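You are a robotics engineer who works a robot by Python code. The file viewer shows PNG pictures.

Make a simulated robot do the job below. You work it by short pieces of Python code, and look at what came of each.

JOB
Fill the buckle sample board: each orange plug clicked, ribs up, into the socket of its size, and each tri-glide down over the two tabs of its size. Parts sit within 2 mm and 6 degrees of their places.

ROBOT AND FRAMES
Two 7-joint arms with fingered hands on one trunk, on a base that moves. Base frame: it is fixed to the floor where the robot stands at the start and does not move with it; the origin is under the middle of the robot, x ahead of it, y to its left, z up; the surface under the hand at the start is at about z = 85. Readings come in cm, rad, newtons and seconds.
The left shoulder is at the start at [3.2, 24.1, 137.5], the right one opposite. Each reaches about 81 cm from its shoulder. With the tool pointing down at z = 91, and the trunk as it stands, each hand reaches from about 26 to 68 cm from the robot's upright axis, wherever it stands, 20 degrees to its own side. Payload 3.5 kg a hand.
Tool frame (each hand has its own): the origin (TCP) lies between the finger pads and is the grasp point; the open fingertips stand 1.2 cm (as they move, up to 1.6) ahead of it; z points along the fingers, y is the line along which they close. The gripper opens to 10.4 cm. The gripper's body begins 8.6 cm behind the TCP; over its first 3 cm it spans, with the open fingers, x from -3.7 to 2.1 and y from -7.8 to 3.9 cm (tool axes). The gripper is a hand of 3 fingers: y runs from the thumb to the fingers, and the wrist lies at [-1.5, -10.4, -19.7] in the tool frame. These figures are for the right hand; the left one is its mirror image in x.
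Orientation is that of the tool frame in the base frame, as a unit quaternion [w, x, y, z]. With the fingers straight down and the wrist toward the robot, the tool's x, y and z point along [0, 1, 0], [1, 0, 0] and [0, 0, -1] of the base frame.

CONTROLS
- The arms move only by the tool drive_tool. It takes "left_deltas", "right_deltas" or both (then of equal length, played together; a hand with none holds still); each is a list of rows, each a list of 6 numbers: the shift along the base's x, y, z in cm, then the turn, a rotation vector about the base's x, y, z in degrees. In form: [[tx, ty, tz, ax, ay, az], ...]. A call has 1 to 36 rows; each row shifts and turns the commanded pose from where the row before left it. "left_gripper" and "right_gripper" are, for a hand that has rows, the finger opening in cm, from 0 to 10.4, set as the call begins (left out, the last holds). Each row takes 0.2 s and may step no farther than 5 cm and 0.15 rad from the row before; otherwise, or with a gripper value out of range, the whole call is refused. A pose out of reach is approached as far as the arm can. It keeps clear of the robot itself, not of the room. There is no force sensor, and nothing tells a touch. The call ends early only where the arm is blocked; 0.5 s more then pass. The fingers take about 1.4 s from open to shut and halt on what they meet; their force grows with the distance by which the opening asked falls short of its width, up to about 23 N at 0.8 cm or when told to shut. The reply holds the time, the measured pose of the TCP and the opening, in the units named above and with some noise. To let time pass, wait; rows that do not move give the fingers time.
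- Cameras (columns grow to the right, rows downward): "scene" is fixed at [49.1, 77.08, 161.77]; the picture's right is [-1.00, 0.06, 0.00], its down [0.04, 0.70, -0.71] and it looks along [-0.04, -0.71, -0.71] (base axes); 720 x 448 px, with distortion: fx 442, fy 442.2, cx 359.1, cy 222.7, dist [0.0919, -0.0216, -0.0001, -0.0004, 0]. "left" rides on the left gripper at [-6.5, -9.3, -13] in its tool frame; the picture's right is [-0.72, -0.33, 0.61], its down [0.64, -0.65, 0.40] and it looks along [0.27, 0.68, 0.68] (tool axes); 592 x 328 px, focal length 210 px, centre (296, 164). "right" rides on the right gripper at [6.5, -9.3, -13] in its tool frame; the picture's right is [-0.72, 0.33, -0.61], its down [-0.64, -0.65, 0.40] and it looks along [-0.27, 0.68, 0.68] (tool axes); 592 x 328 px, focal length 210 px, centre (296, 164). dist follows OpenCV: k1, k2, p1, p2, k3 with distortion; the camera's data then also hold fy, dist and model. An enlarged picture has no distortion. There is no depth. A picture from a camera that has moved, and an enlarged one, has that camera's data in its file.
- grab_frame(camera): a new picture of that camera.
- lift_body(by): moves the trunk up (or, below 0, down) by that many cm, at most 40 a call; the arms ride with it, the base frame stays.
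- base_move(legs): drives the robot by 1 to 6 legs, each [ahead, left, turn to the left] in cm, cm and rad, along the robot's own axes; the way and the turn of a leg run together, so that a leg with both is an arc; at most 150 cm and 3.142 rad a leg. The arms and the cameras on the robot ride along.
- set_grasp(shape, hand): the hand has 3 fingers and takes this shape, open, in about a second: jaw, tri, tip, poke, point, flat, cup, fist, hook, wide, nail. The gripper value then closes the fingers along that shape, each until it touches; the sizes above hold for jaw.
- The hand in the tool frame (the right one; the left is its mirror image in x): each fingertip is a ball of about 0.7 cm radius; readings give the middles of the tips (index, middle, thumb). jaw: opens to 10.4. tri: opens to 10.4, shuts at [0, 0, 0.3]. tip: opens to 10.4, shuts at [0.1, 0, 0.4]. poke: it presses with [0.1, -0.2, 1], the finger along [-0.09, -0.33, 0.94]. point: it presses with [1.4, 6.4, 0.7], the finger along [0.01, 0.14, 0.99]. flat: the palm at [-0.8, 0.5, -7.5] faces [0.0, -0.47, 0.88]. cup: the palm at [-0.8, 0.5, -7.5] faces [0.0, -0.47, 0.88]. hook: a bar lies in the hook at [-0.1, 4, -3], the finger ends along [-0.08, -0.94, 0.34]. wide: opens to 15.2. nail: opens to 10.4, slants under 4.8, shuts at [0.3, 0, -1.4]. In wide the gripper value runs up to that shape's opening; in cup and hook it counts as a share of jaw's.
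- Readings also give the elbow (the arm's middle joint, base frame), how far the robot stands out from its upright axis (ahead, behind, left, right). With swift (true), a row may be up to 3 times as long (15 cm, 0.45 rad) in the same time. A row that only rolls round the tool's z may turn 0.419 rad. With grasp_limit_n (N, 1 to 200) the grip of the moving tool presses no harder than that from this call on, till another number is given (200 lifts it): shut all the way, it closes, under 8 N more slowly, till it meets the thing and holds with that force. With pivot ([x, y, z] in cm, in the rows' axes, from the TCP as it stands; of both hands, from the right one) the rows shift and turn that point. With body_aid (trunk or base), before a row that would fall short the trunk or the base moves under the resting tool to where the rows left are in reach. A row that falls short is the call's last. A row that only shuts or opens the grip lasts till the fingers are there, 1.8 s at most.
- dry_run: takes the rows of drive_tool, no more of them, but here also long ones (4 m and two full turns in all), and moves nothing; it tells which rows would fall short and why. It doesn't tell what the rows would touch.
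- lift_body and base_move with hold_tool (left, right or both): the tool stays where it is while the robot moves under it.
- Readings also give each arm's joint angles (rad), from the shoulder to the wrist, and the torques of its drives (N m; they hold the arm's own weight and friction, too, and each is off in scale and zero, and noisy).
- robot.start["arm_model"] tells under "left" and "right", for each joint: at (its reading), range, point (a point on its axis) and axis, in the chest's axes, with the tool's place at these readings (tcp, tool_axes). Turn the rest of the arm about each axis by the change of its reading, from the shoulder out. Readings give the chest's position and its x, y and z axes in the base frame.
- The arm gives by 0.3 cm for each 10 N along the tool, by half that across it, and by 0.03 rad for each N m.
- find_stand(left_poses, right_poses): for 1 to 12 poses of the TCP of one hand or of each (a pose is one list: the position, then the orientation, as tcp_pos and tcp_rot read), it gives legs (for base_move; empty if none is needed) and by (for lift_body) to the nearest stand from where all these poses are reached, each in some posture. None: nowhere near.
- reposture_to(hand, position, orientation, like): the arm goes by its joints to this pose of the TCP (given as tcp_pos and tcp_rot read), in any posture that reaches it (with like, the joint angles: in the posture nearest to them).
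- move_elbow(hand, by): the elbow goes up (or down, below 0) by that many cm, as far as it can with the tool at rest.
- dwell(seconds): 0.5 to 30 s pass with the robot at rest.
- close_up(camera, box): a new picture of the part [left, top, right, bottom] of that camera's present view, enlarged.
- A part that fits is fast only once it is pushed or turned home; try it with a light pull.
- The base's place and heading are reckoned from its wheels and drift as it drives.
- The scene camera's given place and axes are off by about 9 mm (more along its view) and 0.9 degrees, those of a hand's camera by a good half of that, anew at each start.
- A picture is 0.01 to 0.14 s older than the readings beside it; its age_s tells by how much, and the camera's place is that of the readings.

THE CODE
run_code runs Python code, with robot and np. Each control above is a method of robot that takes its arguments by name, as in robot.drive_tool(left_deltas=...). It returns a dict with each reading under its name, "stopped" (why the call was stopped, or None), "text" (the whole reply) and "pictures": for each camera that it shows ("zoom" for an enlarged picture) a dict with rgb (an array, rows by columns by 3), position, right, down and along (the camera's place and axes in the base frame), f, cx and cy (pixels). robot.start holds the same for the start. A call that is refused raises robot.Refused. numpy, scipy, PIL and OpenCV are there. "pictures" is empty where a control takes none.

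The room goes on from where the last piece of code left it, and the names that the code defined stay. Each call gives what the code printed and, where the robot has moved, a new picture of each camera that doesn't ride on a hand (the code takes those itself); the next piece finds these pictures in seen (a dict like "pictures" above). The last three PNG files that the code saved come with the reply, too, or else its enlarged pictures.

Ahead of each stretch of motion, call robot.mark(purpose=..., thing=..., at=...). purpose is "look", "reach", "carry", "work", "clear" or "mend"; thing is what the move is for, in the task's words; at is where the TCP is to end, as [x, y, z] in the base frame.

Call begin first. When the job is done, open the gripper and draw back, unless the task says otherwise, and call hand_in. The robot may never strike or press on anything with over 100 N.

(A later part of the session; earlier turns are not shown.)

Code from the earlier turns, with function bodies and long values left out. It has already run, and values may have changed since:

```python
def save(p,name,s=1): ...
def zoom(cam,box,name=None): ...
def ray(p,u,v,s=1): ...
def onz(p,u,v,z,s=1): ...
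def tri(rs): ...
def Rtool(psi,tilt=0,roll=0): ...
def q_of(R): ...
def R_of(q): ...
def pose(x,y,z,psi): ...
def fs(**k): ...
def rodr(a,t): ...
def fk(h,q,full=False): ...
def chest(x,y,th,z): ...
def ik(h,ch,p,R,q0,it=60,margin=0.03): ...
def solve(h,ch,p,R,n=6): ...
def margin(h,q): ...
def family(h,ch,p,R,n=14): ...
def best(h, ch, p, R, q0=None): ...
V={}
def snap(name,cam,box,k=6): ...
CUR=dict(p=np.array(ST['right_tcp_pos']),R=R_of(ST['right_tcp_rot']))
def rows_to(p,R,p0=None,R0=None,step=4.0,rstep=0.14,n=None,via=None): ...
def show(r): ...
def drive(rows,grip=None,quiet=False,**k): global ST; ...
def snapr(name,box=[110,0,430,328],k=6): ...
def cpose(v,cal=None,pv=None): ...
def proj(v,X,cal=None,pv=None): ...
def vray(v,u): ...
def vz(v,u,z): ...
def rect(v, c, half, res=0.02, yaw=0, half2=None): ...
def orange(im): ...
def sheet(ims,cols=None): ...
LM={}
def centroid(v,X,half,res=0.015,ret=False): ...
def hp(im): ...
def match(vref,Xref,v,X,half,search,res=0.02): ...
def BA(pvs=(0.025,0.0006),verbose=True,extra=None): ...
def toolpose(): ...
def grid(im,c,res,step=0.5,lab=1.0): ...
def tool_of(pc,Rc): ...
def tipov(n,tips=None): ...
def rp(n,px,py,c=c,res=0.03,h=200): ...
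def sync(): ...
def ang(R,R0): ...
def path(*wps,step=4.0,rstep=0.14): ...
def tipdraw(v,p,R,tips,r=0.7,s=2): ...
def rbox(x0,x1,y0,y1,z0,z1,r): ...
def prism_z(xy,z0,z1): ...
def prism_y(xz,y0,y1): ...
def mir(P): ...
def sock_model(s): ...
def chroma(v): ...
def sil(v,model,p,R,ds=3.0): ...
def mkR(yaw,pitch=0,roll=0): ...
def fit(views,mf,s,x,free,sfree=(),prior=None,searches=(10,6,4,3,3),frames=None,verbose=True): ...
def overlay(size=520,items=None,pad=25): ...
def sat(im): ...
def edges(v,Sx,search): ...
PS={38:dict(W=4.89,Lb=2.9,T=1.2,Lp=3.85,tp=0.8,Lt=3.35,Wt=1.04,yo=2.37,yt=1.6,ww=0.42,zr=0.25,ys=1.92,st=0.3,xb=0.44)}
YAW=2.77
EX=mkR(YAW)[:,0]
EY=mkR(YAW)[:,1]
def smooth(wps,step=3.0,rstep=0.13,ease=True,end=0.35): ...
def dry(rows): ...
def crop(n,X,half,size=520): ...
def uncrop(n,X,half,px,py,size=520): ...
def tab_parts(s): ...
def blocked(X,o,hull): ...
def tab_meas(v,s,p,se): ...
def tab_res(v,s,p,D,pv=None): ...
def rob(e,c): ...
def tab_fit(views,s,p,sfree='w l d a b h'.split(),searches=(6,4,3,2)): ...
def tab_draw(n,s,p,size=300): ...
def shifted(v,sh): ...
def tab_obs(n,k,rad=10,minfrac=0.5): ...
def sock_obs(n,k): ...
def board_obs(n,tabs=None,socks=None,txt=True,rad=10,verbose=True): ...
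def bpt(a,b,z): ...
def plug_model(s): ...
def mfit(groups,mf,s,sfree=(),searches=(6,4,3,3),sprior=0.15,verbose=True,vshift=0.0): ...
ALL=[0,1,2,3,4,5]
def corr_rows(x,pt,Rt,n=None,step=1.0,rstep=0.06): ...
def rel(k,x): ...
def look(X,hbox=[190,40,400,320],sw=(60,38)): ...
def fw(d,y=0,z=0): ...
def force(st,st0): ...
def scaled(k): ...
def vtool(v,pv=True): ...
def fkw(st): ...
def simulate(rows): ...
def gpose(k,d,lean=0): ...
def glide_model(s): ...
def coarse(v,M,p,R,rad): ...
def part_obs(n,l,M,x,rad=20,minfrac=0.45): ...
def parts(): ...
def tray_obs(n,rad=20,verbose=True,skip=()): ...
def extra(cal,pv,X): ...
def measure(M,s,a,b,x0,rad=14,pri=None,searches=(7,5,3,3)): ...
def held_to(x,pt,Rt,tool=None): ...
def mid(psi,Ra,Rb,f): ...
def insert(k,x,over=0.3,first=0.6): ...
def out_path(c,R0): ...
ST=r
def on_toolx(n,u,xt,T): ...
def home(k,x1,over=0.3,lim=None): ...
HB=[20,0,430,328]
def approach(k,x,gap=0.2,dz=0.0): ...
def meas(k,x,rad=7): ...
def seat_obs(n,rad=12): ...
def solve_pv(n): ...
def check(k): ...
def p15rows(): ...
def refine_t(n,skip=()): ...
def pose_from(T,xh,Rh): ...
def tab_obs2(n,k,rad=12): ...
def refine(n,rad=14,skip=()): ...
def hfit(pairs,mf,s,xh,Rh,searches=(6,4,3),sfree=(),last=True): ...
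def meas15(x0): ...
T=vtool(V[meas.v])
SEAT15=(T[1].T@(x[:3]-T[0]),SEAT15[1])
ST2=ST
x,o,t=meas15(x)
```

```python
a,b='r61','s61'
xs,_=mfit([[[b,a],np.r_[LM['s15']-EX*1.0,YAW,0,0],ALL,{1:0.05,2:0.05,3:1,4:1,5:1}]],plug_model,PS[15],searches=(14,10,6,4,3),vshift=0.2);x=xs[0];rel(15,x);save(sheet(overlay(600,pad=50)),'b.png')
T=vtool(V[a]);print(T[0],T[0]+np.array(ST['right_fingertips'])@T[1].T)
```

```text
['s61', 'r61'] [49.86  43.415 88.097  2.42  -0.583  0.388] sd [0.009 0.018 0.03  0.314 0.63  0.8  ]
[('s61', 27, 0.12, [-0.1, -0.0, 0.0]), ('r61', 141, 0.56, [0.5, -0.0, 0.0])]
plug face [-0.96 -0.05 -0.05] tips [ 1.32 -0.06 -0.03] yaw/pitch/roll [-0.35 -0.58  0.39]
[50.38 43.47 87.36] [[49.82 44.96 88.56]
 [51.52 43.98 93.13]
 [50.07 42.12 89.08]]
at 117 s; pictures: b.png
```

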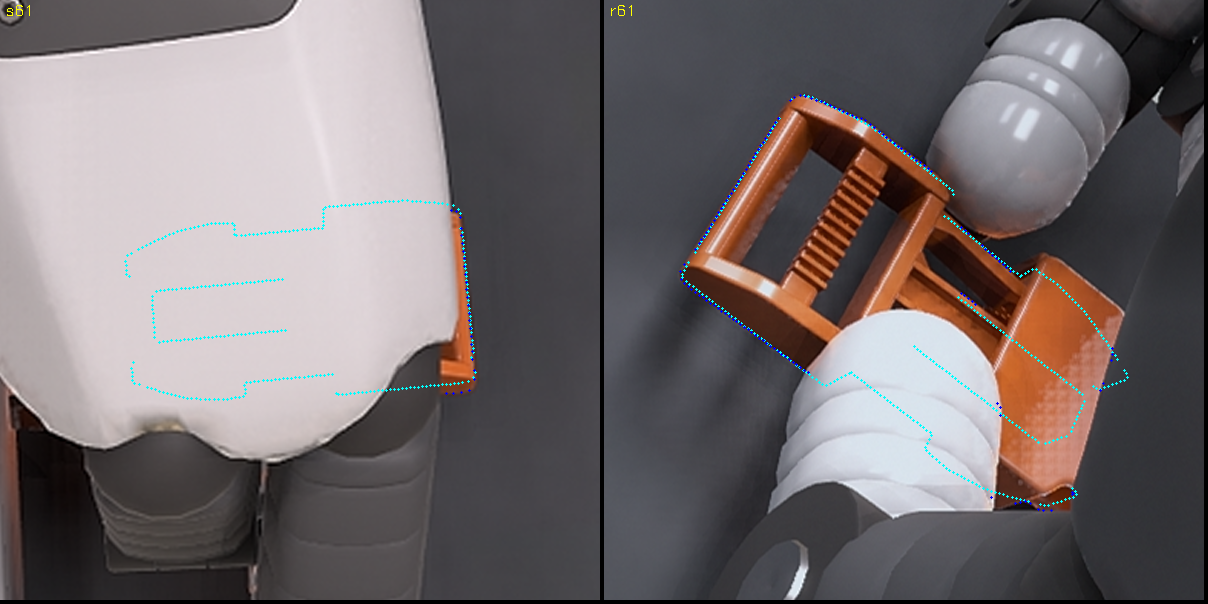

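```python
print(CUR['p'], toolpose()[0])
print({k:v for k,v in ST.items() if k not in ('pictures','text')})
```

```text
[50.36 43.52 87.21] [50.33 43.48 87.34]
{'stopped': None, 't': 116.8, 'left_tcp_pos': [13.26, 35.31, 97.07], 'left_tcp_rot': [0.0, 0.218, 0.976, 0.0], 'left_opening': 10.34, 'left_shape': 'jaw', 'left_fingertips': [[-0.51, 5.79, 0.29], [1.09, 5.97, 0.44], [-0.01, -5.92, 0.19]], 'left_joint angles': [0.393, -0.182, -0.269, 2.349, -0.29, -2.009, 0.066], 'left_joint torques': [7.77, -3.07, -0.79, 2.95, 0.01, 0.55, -0.01], 'left_elbow': [-1.14, 13.68, 93.71], 'right_tcp_pos': [50.19, 43.49, 87.43], 'right_tcp_rot': [-0.02, -0.023, 0.998, -0.059], 'right_opening': 1.39, 'right_shape': 'nail', 'right_fingertips': [[0.54, 1.36, -1.34], [-0.92, -0.22, -5.83], [0.43, -1.52, -1.53]], 'right_joint angles': [1.154, 0.257, -0.759, 0.862, 0.873, -1.134, -0.143], 'right_joint torques': [16.61, 3.77, 2.58, 2.8, -0.37, 0.23, -0.04], 'right_elbow': [48.44, 7.92, 107.76], "right joints allow a turn about the tool's z of": [1.396, -0.349], 'trunk travel left (down, up)': [-30.9, 44.5], 'robot x, y, heading': [7.51, -9.01, 1.133], 'stands out': [71.6, 24.0, 30.2, 37.2], 'chest position': [9.28, -5.39, 121.49], 'chest axes': [[0.423, 0.8982, -0.1199], [-0.9047, 0.4261, -0.0002], [0.0509, 0.1086, 0.9928]]}
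at 117 s; pictures: none, as the robot has not moved
```

```python
save(V['r61'],'a.png',0.6);save(V['s61'],'b.png',1);print(V['r61']['rgb'].shape,V['s61']['rgb'].shape)
```

```text
(1967, 2459, 3) (458, 720, 3)
at 117 s; pictures: a.png, b.png
```

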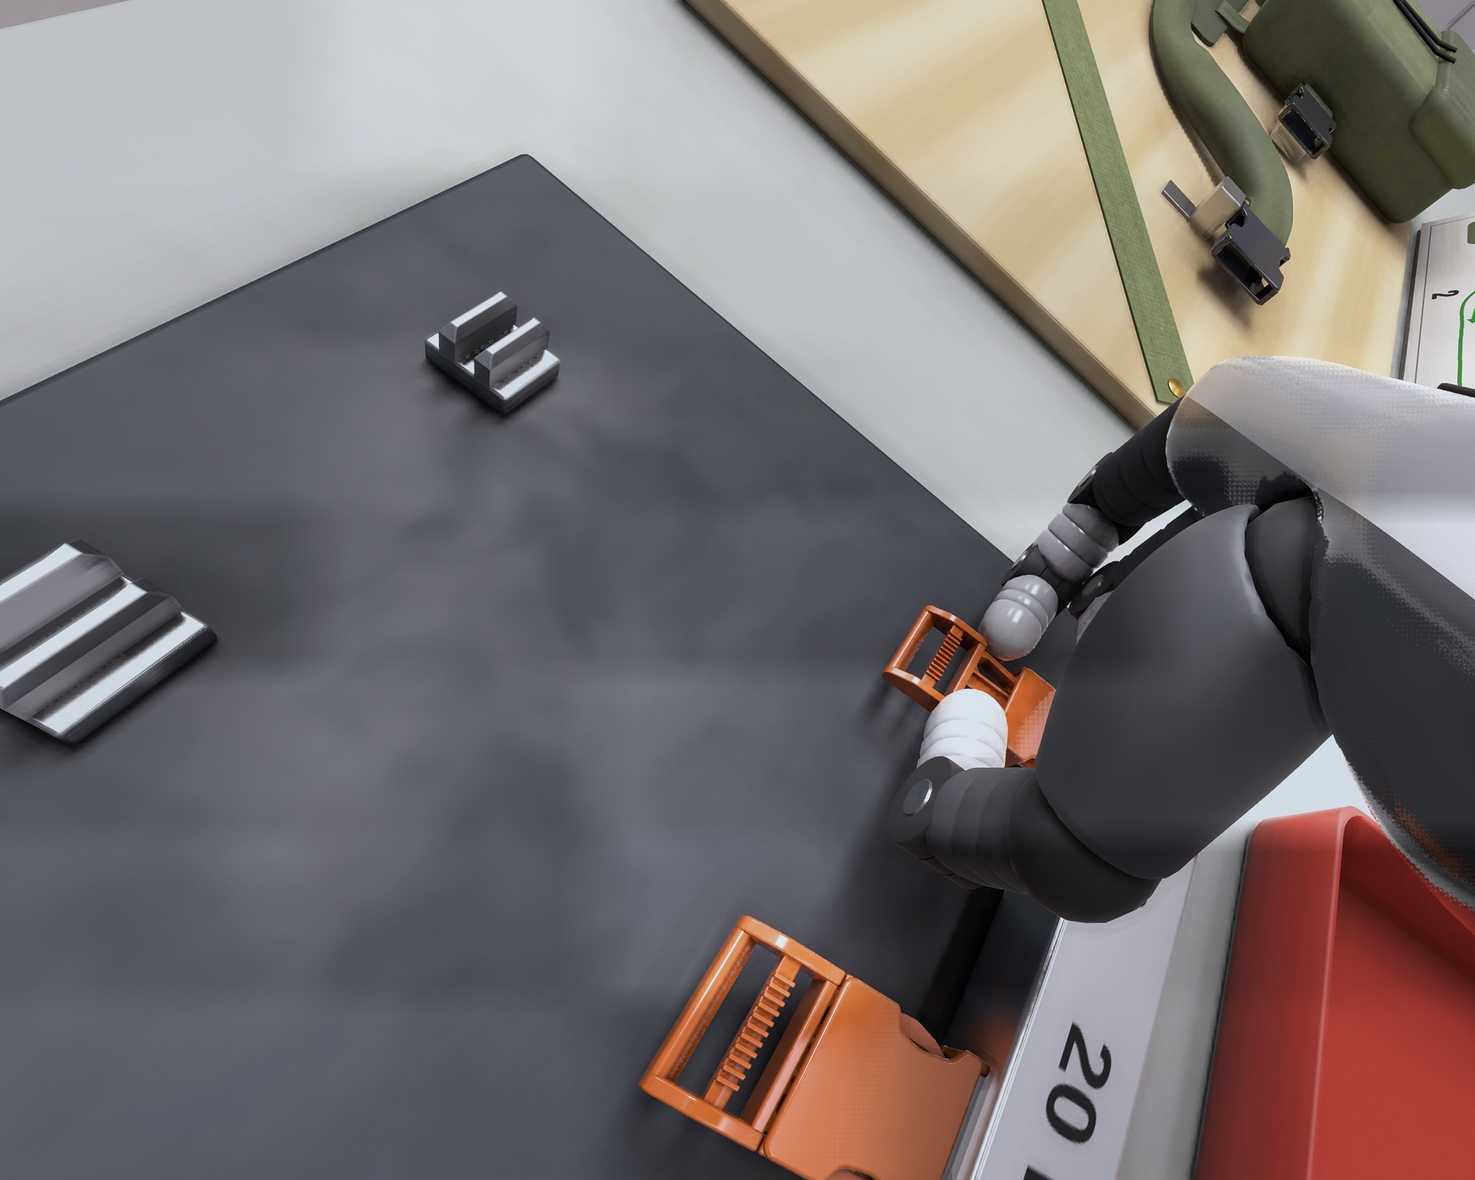

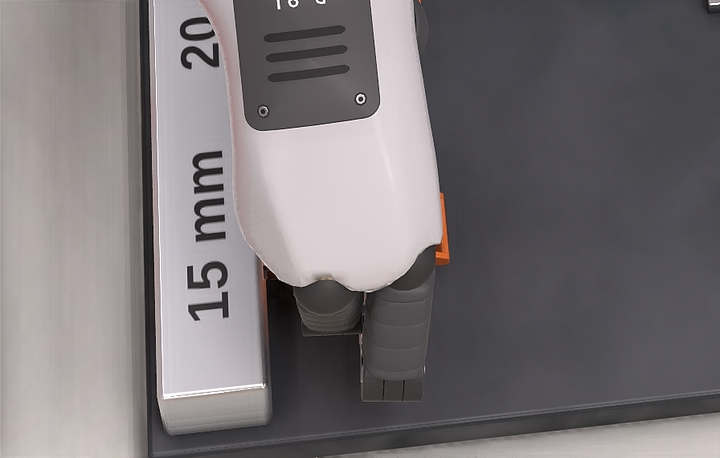

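```python
CUR['p'],CUR['R']=vtool(V['r61'])
CUR['p']=CUR['p']+np.array([0.05,0.03,-0.12])   # the command lies a little ahead/lower while loaded
Rg=Rtool(92.8);plug=np.array([49.86,43.44,88.14])
pg=plug-EX*0.88-Rg@np.array([0.28,0,-1.42]);print(pg)
rows=[[0]*6]+rows_to(pg,Rg,n=2)
robot.mark(purpose='mend',thing='15 mm plug',at=[float(a) for a in pg])
drive(rows,grip=2.8)
a,b=look(plug,hbox=HB);refine(a);T=vtool(V[a]);print(T[0],ang(T[1],Rg))
tips=np.array(ST['right_fingertips']);print(tips,(T[1]@tips.T).T+T[0])
xs,_=mfit([[[a],np.r_[49.86,43.415,88.10,2.4,0,0],ALL,{1:0.05,2:0.05,3:1,4:1,5:1}]],plug_model,PS[15],searches=(20,14,10,6,4,3),vshift=0.2);rel(15,xs[0]);save(sheet(overlay(750,pad=90)),'b.png')
```

```text
[49.26 43.41 86.72]
t 118.7 stopped None tcp [49.12, 43.28, 86.9] cmd [49.26 43.41 86.72] rot err [-0.    0.11  0.18]
 open 2.81 nail [[0.23, 2.14, -1.3], [-0.83, -0.47, -4.78], [0.23, -2.17, -1.5]] q [1.038, 0.325, -0.759, 1.086, 0.799, -1.051, -0.051] elbow [49.76, 5.09, 105.32] chest [9.29, -5.38, 121.49]
 tau [15.76, 2.18, 3.51, 4.07, 0.02, 0.5, 0.13]
r62 PV [0.1  0.03 0.06] {'x20a': [-3.0, 21.3], 'q20': [0.8, -0.1]}
[49.31 43.52 86.83] [-0.05  0.13  0.25]
[[ 0.23  2.14 -1.3 ]
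 [-0.83 -0.47 -4.78]
 [ 0.23 -2.17 -1.5 ]] [[48.97 45.64 88.13]
 [50.17 43.09 91.61]
 [49.2  41.34 88.33]]
['r62'] [49.771 43.516 88.195  3.29  -1.633  0.194] sd [0.016 0.031 0.036 0.481 0.669 0.664]
[('r62', 145, 0.42, [0.1, 0.0, -0.0])]
plug face [-1.04  0.06  0.05] tips [1.24 0.08 0.12] yaw/pitch/roll [ 0.52 -1.63  0.19]
at 119 s; pictures: scene, b.png
```

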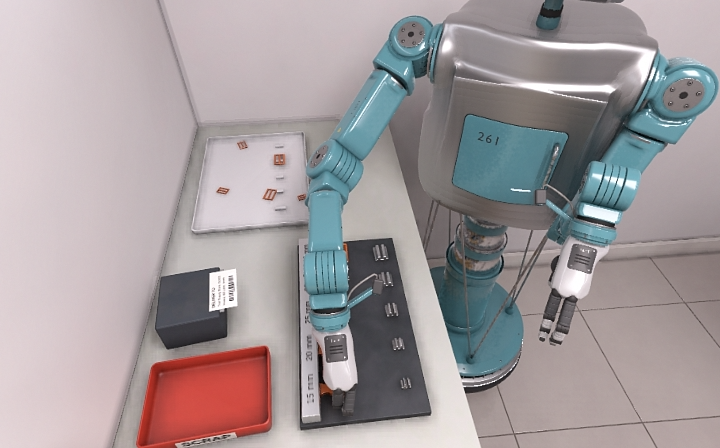

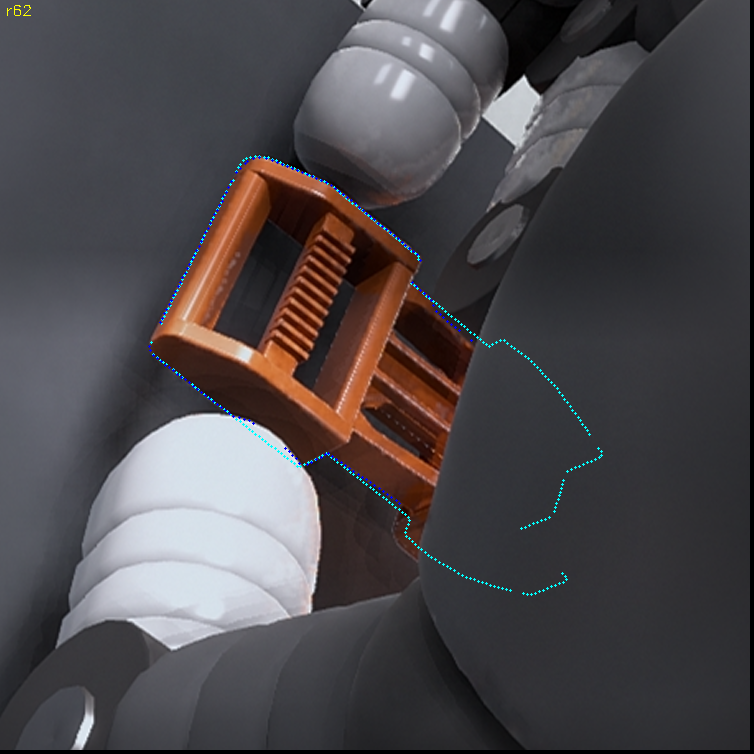

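```python
drive([fw(-0.05,-0.03,-0.1)],quiet=True) if False else None
drive([fw(-0.05,-0.04,-0.1),[0]*6,[0]*6,[0]*6],grip=0,grasp_limit_n=13)
ST0=ST
a,b=look(plug,hbox=HB);refine(a);T=vtool(V[a]);print(T[0],ang(T[1],Rg))
tips=np.array(ST['right_fingertips']);print(tips,(T[1]@tips.T).T+T[0])
xs,_=mfit([[[a],np.r_[49.8,43.46,88.14,2.8,0,0],ALL,{1:0.05,2:0.05,3:1,4:1,5:1}]],plug_model,PS[15],searches=(20,14,10,6,4,3),vshift=0.2);rel(15,xs[0]);save(sheet(overlay(750,pad=90)),'b.png')
```

```text
t 120.0 stopped None tcp [49.2, 43.37, 86.77] cmd [49.21 43.37 86.62] rot err [-0.    0.11  0.18]
 open 1.51 nail [[0.35, 1.36, -1.45], [-0.82, -0.48, -4.98], [0.22, -1.57, -1.6]] q [1.038, 0.325, -0.759, 1.084, 0.799, -1.047, -0.054] elbow [49.11, 5.25, 105.23] chest [9.31, -5.39, 121.49]
 tau [16.19, 1.72, 3.23, 4.02, 0.21, 0.27, 0.08]
r63 PV [ 0.04 -0.08 -0.04] {'x20a': [-0.4, 0.1], 'q20': [4.5, 2.9]}
[49.26 43.31 86.79] [0.05 0.23 0.09]
[[ 0.35  1.36 -1.45]
 [-0.82 -0.48 -4.98]
 [ 0.22 -1.57 -1.6 ]] [[48.85 44.65 88.24]
 [50.13 42.87 91.77]
 [49.13 41.73 88.39]]
['r63'] [49.759 43.409 88.089  5.972 -2.081 -0.838] sd [0.016 0.032 0.037 0.552 0.678 0.815]
[('r63', 99, 0.68, [-0.1, -0.0, 0.0])]
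plug face [-1.06 -0.05 -0.06] tips [1.22 0.08 0.03] yaw/pitch/roll [ 3.2  -2.08 -0.84]
at 120 s; pictures: scene, b.png
```

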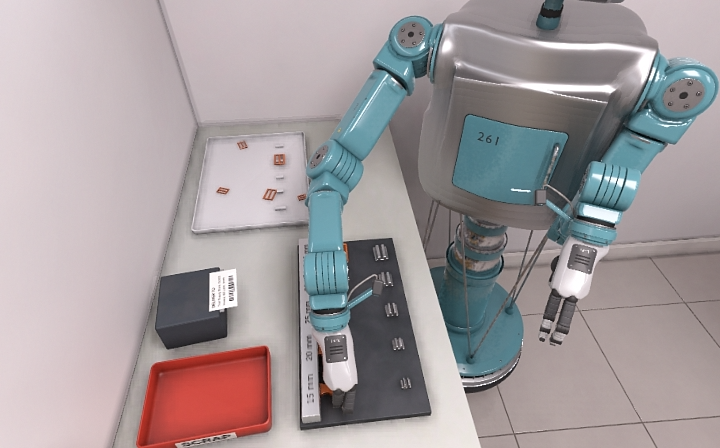

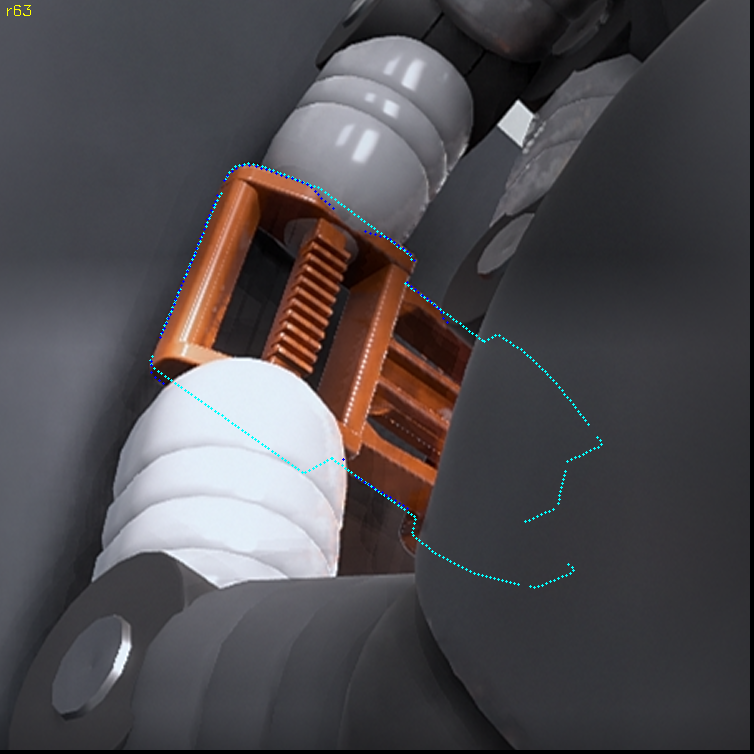

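```python
robot.mark(purpose='work',thing='15 mm plug',at=[float(a) for a in CUR['p']+EX*1.35+EY*0.2])
drive([fw(0.15,0.2,0),fw(0.35),fw(0.35),fw(0.3),fw(0.2)])
print('force',force(ST,ST0));tips=np.array(ST['right_fingertips'])
x=check(15);T=vtool(V[check.v]);print(T[0],(T[1]@tips.T).T+T[0])
save(crop(check.v,LM['s15'],260,900),'c.png')
```

```text
t 121.3 stopped None tcp [50.22, 43.61, 86.79] cmd [50.55 43.63 86.62] rot err [0.11 0.12 0.29]
 open 1.39 nail [[0.37, 1.38, -1.39], [-0.89, -0.24, -5.74], [0.38, -1.6, -1.51]] q [1.054, 0.319, -0.75, 1.03, 0.824, -1.031, -0.101] elbow [49.64, 5.38, 105.78] chest [9.28, -5.44, 121.57]
 tau [16.85, 4.01, 3.7, 2.44, -0.77, 0.79, -0.07]
force [ 4.75  3.55 -2.29]
r64 PV [0.08 0.08 0.03] {'x20a': [-0.2, -0.3], 'q20': [3.4, 1.9]}
['s64', 'r64'] [50.59  43.497 88.128  2.027 -0.228  0.722] sd [0.013 0.024 0.027 0.502 0.854 0.735]
[('s64', 4, 2.03, [0.0, 0.0, 0.0]), ('r64', 86, 0.42, [0.1, -0.0, 0.0])]
plug face [-0.23 -0.   -0.02] tips [ 2.05 -0.03 -0.01] yaw/pitch/roll [-0.74 -0.23  0.72]
[50.33 43.57 86.74] [[49.89 44.92 88.14]
 [51.24 43.36 92.48]
 [50.04 41.95 88.25]]
at 121 s; pictures: scene, b.png, c.png
```

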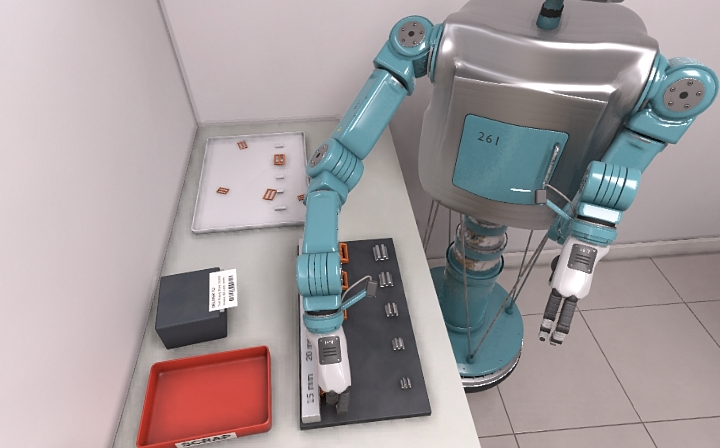

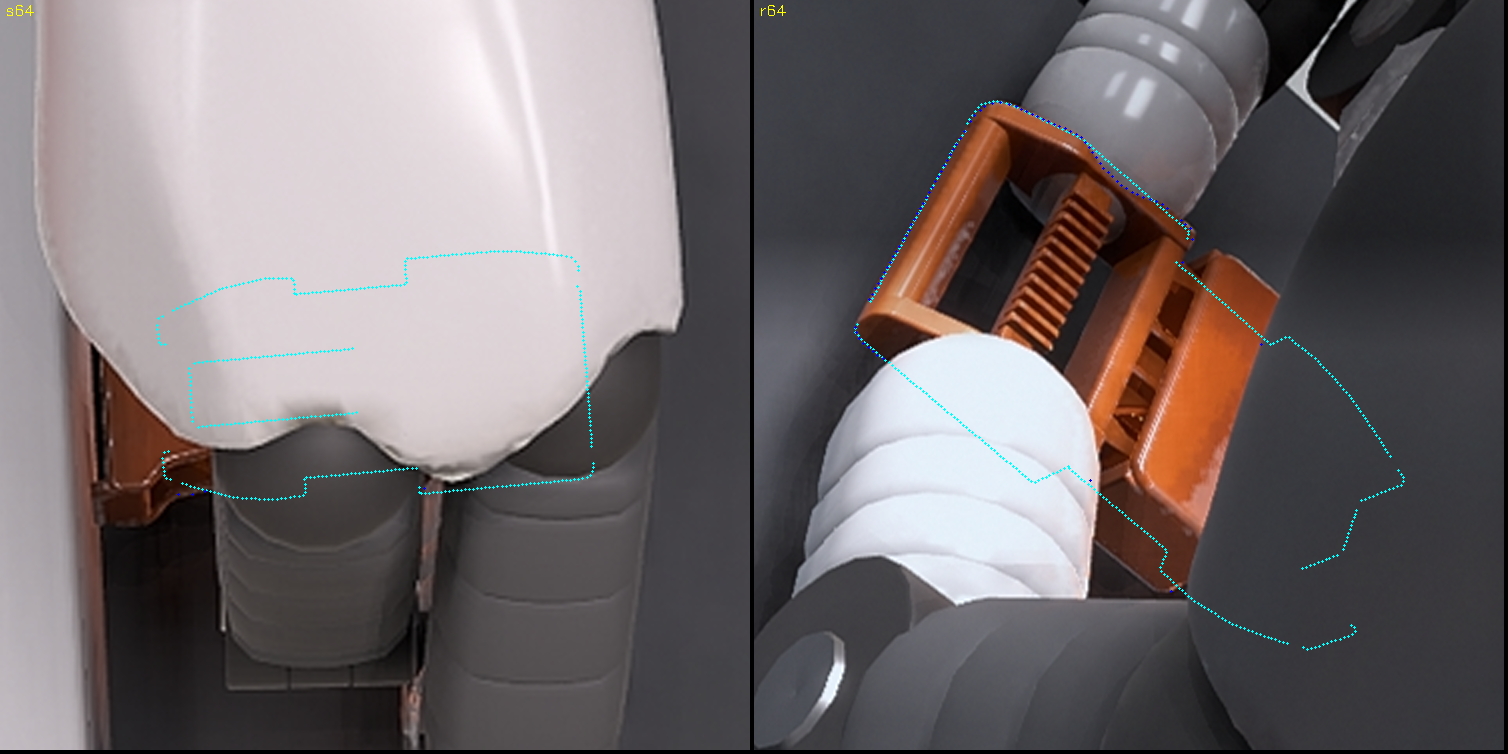

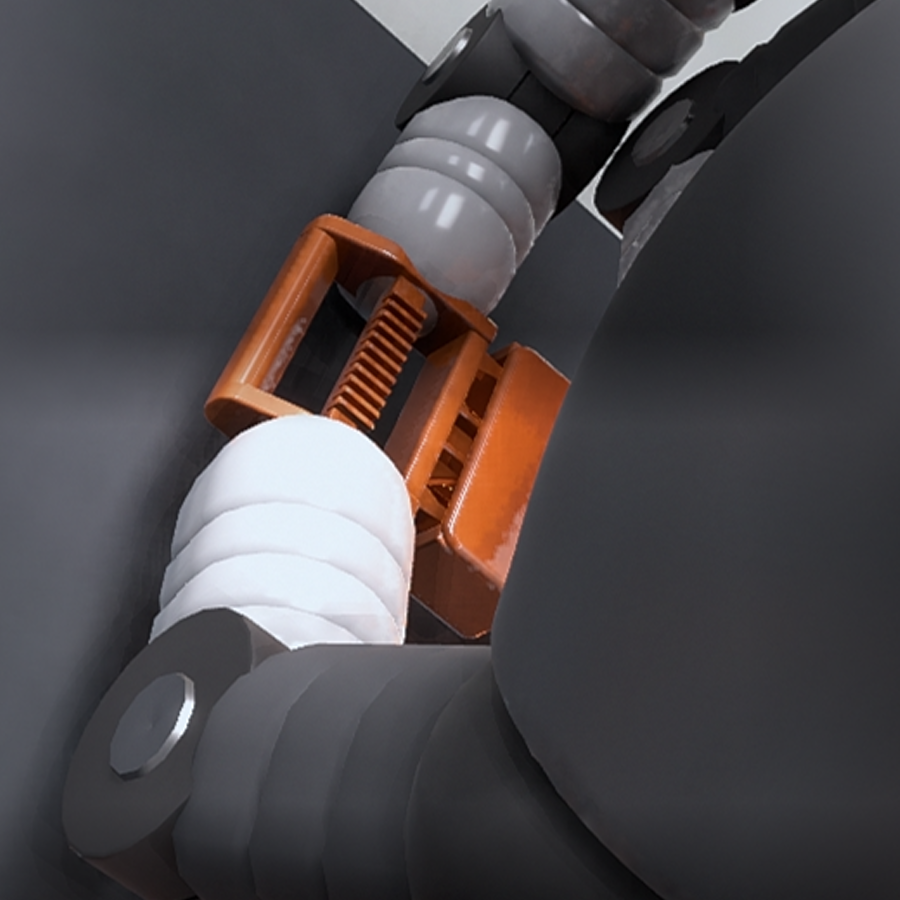

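```python
robot.mark(purpose='work',thing='15 mm plug',at=[float(a) for a in CUR['p']+EX*0.45])
drive([fw(0.25),fw(0.2)])
print('force',force(ST,ST0));tips=np.array(ST['right_fingertips'])
x=check(15);T=vtool(V[check.v]);print(T[0],(T[1]@tips.T).T+T[0])
save(crop(check.v,LM['s15'],260,900),'c.png')
```

```text
t 121.9 stopped None tcp [50.32, 43.56, 86.82] cmd [51.   43.66 86.62] rot err [-0.01  0.23  0.41]
 open 1.39 nail [[0.47, 1.31, -1.34], [-0.89, -0.24, -5.74], [0.45, -1.68, -1.47]] q [1.059, 0.321, -0.749, 1.019, 0.833, -1.028, -0.115] elbow [49.83, 5.65, 105.8] chest [9.24, -5.47, 121.56]
 tau [17.36, 6.85, 4.51, 1.69, -1.39, 1.36, -0.11]
force [ 8.59  5.9  -2.8 ]
r65 PV [ 0.   -0.01 -0.04] {'x20a': [-0.4, 0.3], 'q20': [0.6, -0.4]}
['s65', 'r65'] [50.757 43.5   88.151  2.431 -0.35   0.598] sd [0.014 0.029 0.034 0.468 0.622 0.737]
[('s65', 4, 1.96, [0.0, -0.0, -0.0]), ('r65', 84, 0.28, [0.2, 0.0, -0.0])]
plug face [-0.06 -0.01  0.01] tips [ 2.22 -0.02  0.02] yaw/pitch/roll [-0.34 -0.35  0.6 ]
[50.58 43.58 86.77] [[50.05 44.86 88.12]
 [51.5  43.37 92.51]
 [50.23 41.87 88.24]]
at 122 s; pictures: scene, b.png, c.png
```

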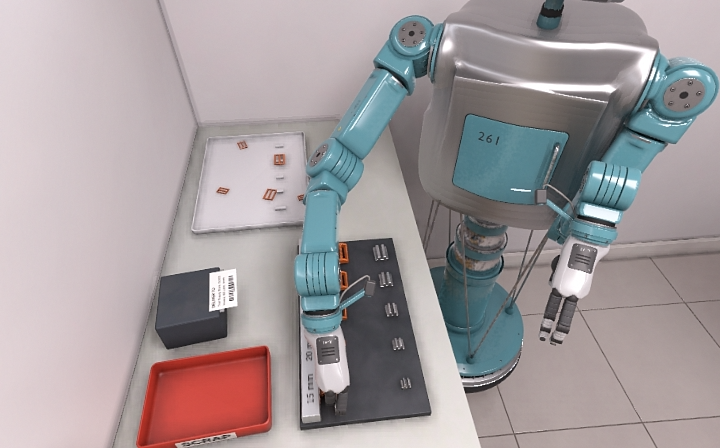

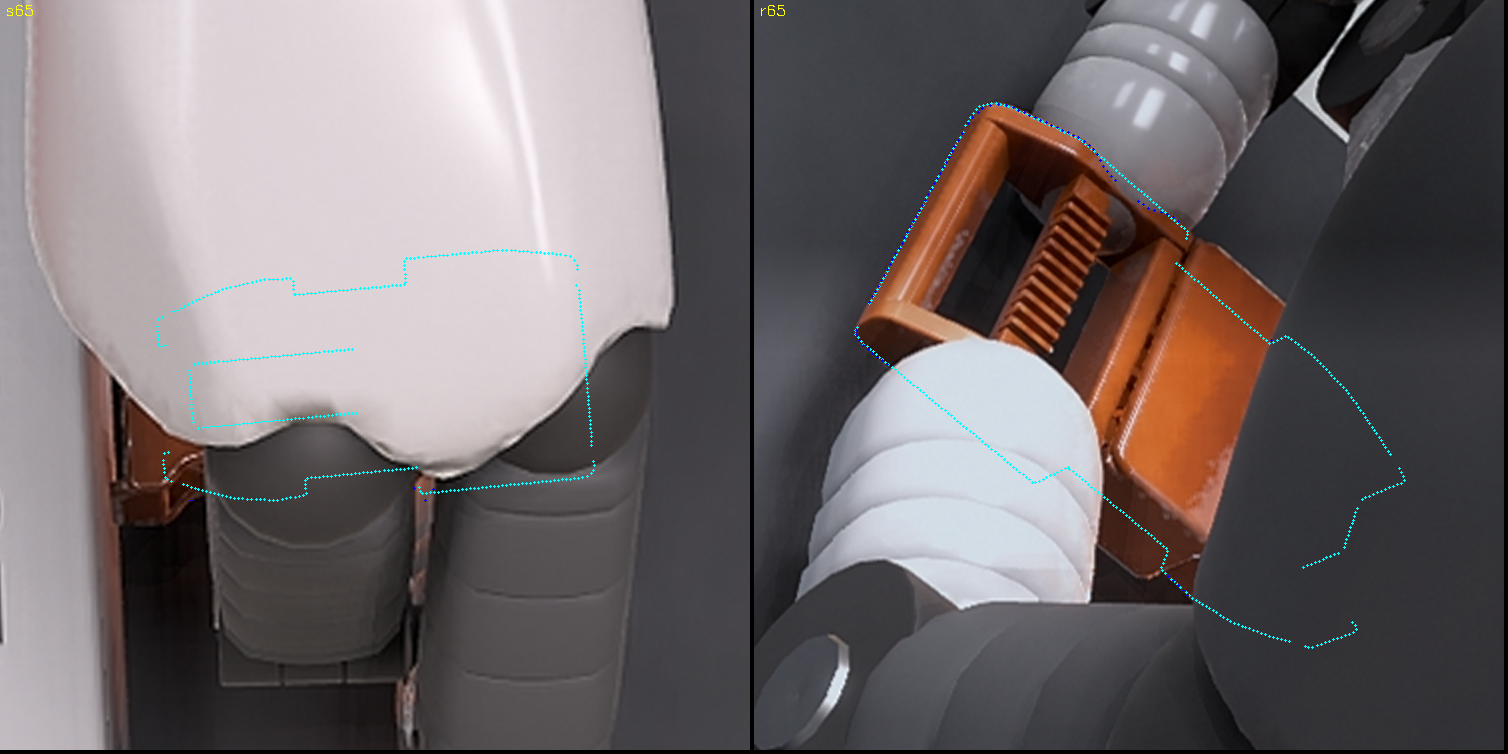

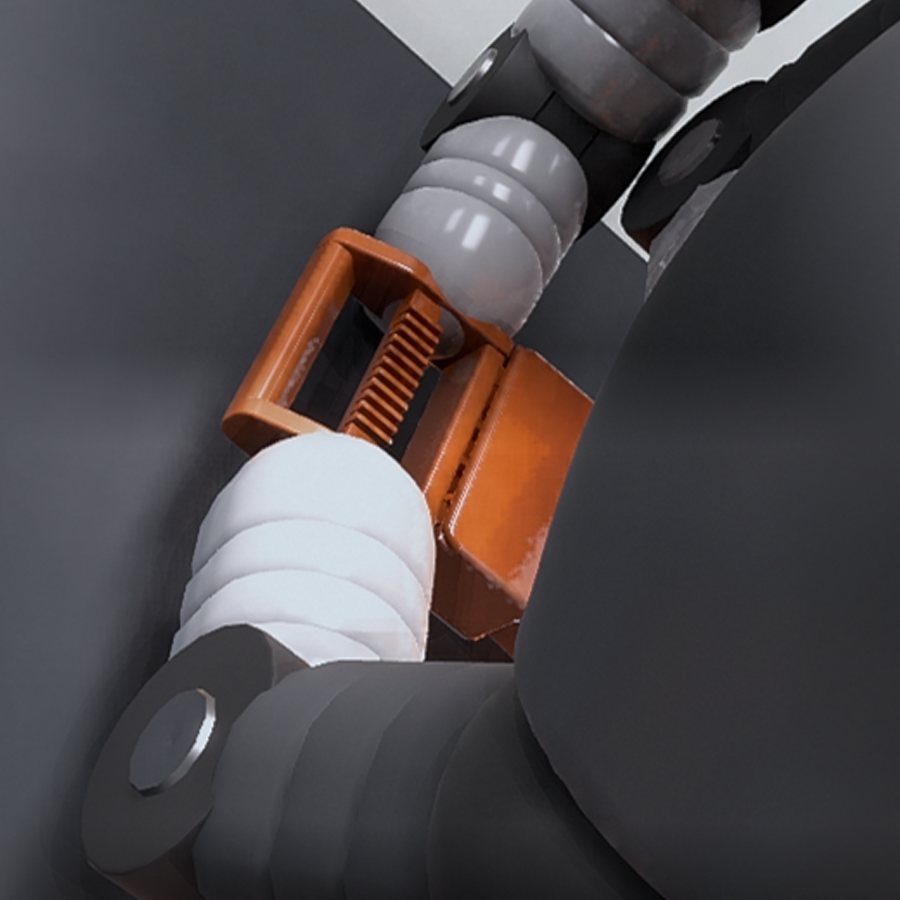

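```python
X=LM['s15']+EX*2.0+EY*0.9
save(sheet([crop(n,X,35,600) for n in ['s64','s65']]),'c.png')
```

```text
at 122 s; pictures: c.png
```

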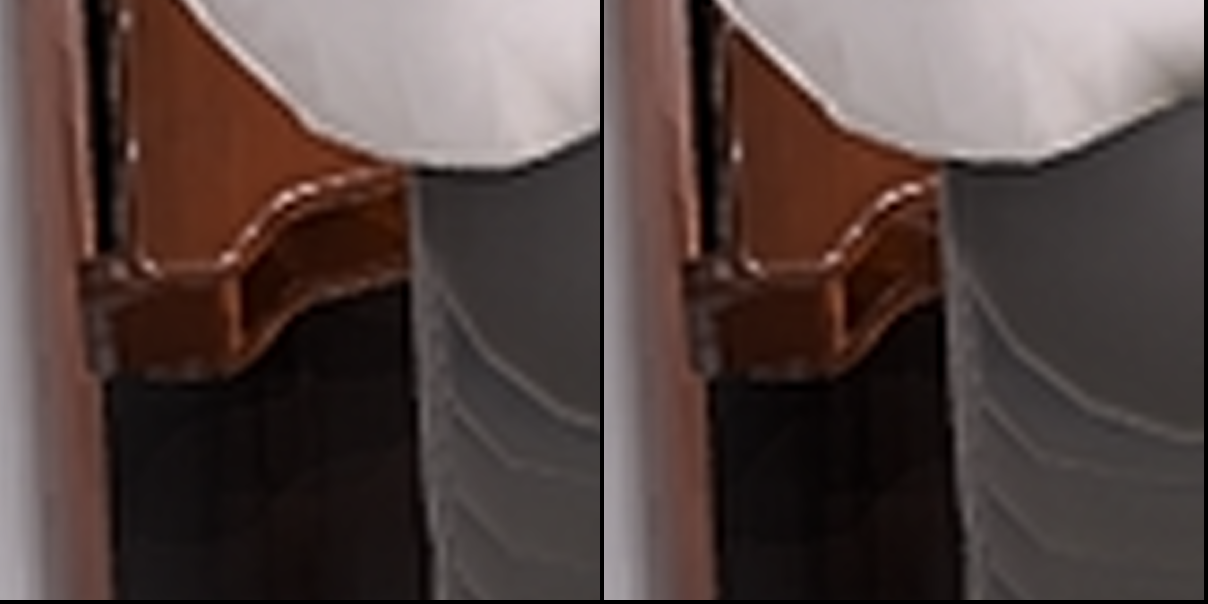

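```python
drive([fw(0.25)])
print('force',force(ST,ST0));tips=np.array(ST['right_fingertips'])
x=check(15);T=vtool(V[check.v]);print(T[0],(T[1]@tips.T).T+T[0])
save(sheet([crop(n,LM['s15'],130,700) for n in ['r65',check.v]]),'b.png')
save(sheet([crop(n,X,35,500) for n in ['s64','s65','s66']]),'c.png')
```

```text
t 122.6 stopped None tcp [50.59, 43.53, 86.81] cmd [51.25 43.67 86.62] rot err [-0.01  0.23  0.41]
 open 1.39 nail [[0.47, 1.31, -1.34], [-0.89, -0.24, -5.74], [0.45, -1.68, -1.47]] q [1.059, 0.321, -0.747, 1.012, 0.838, -1.026, -0.122] elbow [49.43, 5.38, 105.68] chest [9.23, -5.46, 121.56]
 tau [18.34, 7.52, 4.61, 1.11, -1.76, 1.24, -0.18]
force [10.2   4.96 -2.04]
r66 PV [-0.01 -0.    0.05] {'x20a': [0.5, 0.1], 'q20': [-5.3, -1.9]}
['s66', 'r66'] [50.823 43.462 88.126  2.381 -0.398  0.218] sd [0.011 0.022 0.026 0.449 0.608 0.702]
[('s66', 2, 1.48, [-0.0, -0.0, -0.0]), ('r66', 97, 0.33, [0.0, -0.0, 0.0])]
plug face [ 0.   -0.05 -0.02] tips [ 2.29 -0.06 -0.  ] yaw/pitch/roll [-0.39 -0.4   0.22]
[50.85 43.62 86.63] [[50.31 44.9  87.97]
 [51.77 43.42 92.36]
 [50.5  41.92 88.09]]
at 123 s; pictures: scene, b.png, c.png
```

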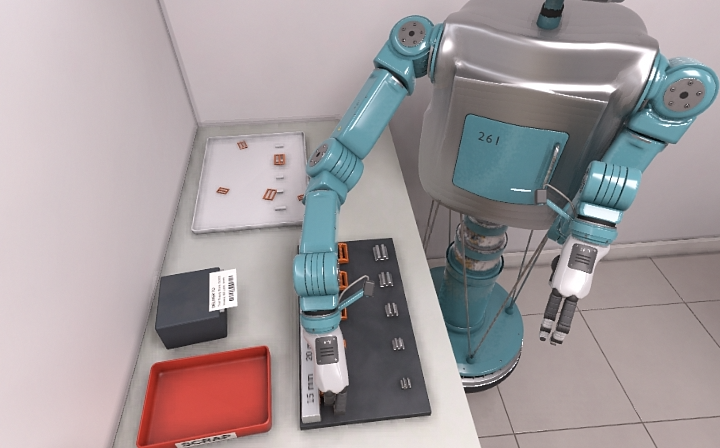

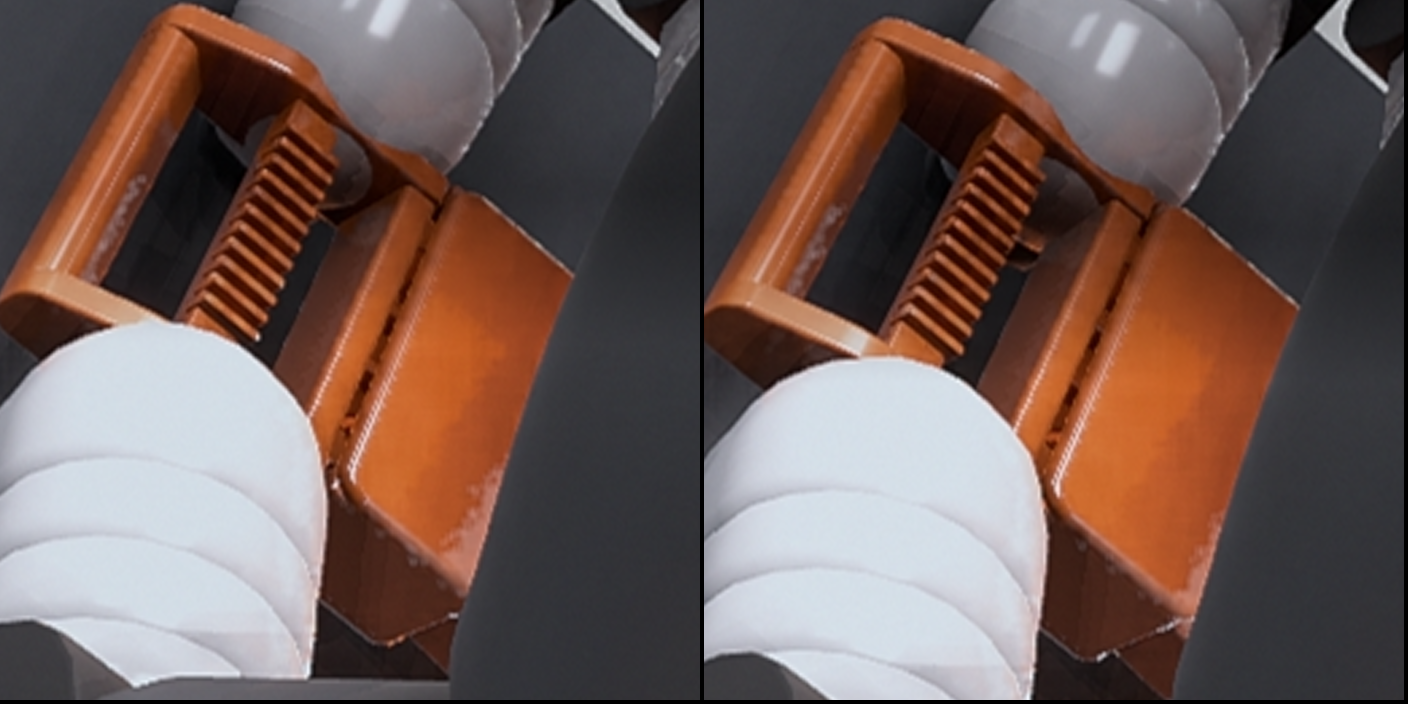

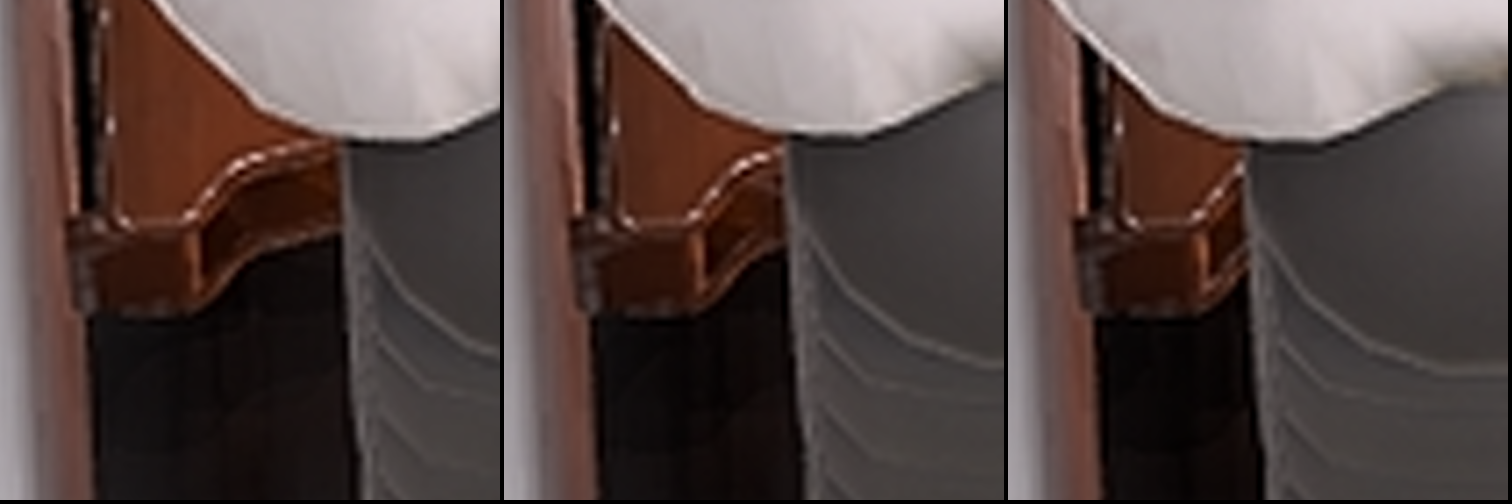

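```python
robot.mark(purpose='work',thing='15 mm plug (light pull)',at=[float(a) for a in CUR['p']-EX*1.0])
drive([fw(-0.5),fw(-0.5)])
print('force',force(ST,ST0));tips=np.array(ST['right_fingertips'])
x=check(15);T=vtool(V[check.v]);print(T[0],(T[1]@tips.T).T+T[0])
save(sheet([crop(n,LM['s15'],130,700) for n in ['r66',check.v]]),'b.png')
save(sheet([crop(n,X,35,500) for n in ['s64','s66','s67']]),'c.png')
```

```text
t 123.3 stopped None tcp [50.32, 43.63, 86.85] cmd [50.25 43.62 86.62] rot err [0.23 0.01 0.06]
 open 1.37 nail [[0.47, 1.31, -1.34], [-0.89, -0.24, -5.74], [0.41, -1.52, -1.55]] q [1.052, 0.321, -0.749, 1.031, 0.819, -1.03, -0.099] elbow [49.76, 5.39, 105.57] chest [9.36, -5.26, 121.72]
 tau [15.03, 0.25, 2.5, 3.28, 0.31, 0.51, 0.07]
force [-0.84  3.53 -4.12]
r67 PV [-0.04  0.02  0.  ] {'x20a': [15.1, 10.0], 'q20': [-0.3, -0.3]}
['s67', 'r67'] [50.568 43.475 88.133  2.622 -0.438  0.512] sd [0.015 0.032 0.036 0.458 0.61  0.712]
[('s67', 1, 3.59, [0.0, -0.0, -0.0]), ('r67', 93, 0.28, [0.2, -0.0, 0.0])]
plug face [-0.25 -0.02 -0.01] tips [ 2.03 -0.03  0.01] yaw/pitch/roll [-0.15 -0.44  0.51]
[50.41 43.56 86.65] [[49.87 44.84 87.99]
 [51.3  43.34 92.39]
 [50.07 42.01 88.19]]
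at 123 s; pictures: scene, b.png, c.png
```

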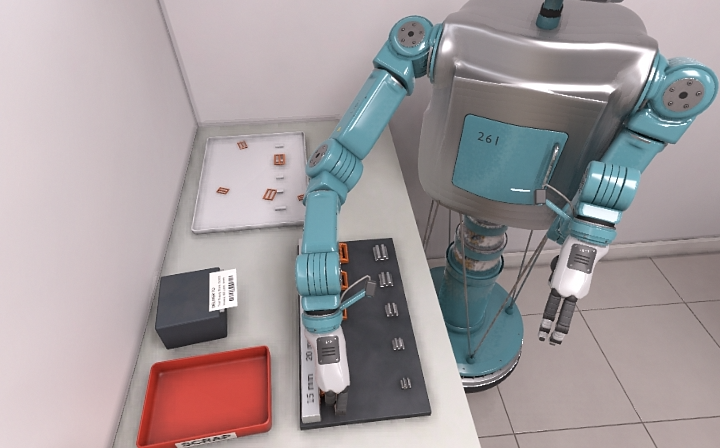

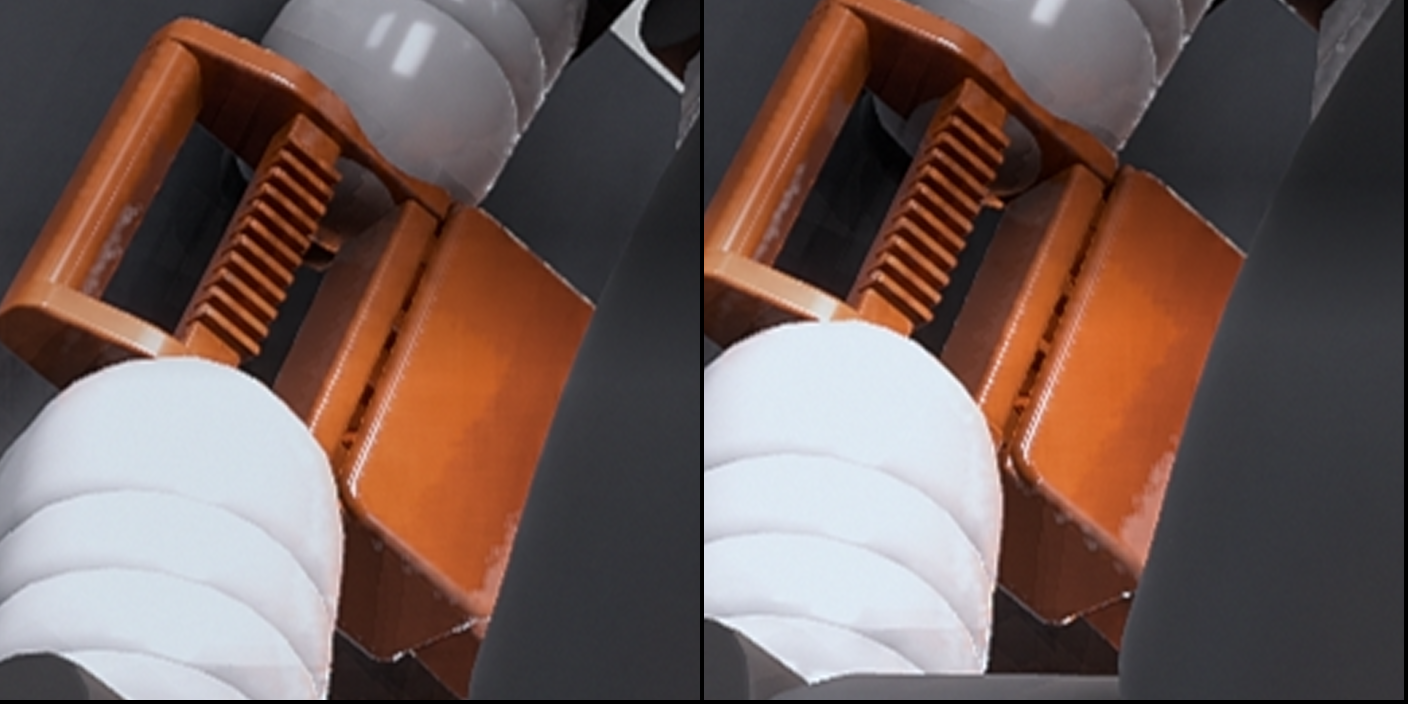

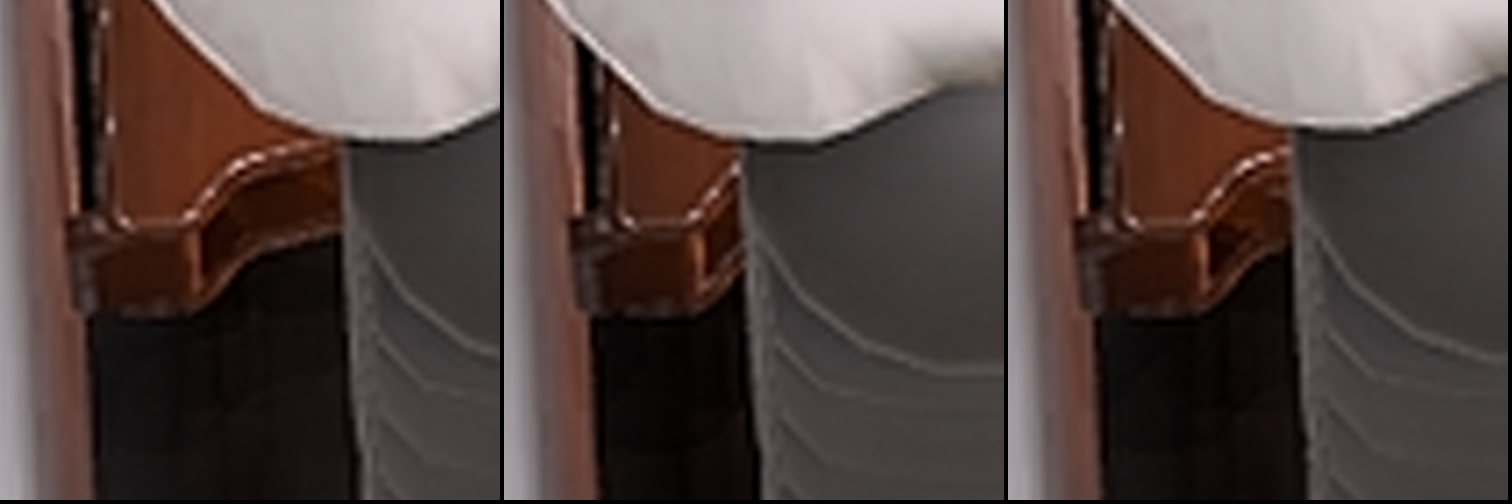

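```python
drive([fw(-0.45)])
print('force',force(ST,ST0));tips=np.array(ST['right_fingertips'])
a,b=look(LM['s15'],hbox=HB);refine(a)
save(sheet([crop(n,LM['s15'],130,700) for n in ['r66',a]]),'b.png')
save(sheet([crop(n,X,35,500) for n in ['s64','s67',b]]),'c.png')
```

```text
t 123.8 stopped None tcp [50.25, 43.39, 86.69] cmd [49.8  43.6  86.62] rot err [-0.    0.   -0.05]
 open 1.37 nail [[0.42, 1.38, -1.38], [-0.89, -0.24, -5.74], [0.25, -1.54, -1.46]] q [1.051, 0.323, -0.749, 1.044, 0.81, -1.035, -0.086] elbow [49.66, 5.38, 105.32] chest [9.48, -5.33, 121.45]
 tau [13.64, -3.43, 1.54, 5.36, 1.23, 0.31, 0.24]
force [-6.28  2.99 -4.11]
r68 PV [ 0.03 -0.09 -0.08] {'x20a': [-0.8, 0.2], 'q20': [4.2, 1.5]}
at 124 s; pictures: scene, b.png, c.png
```

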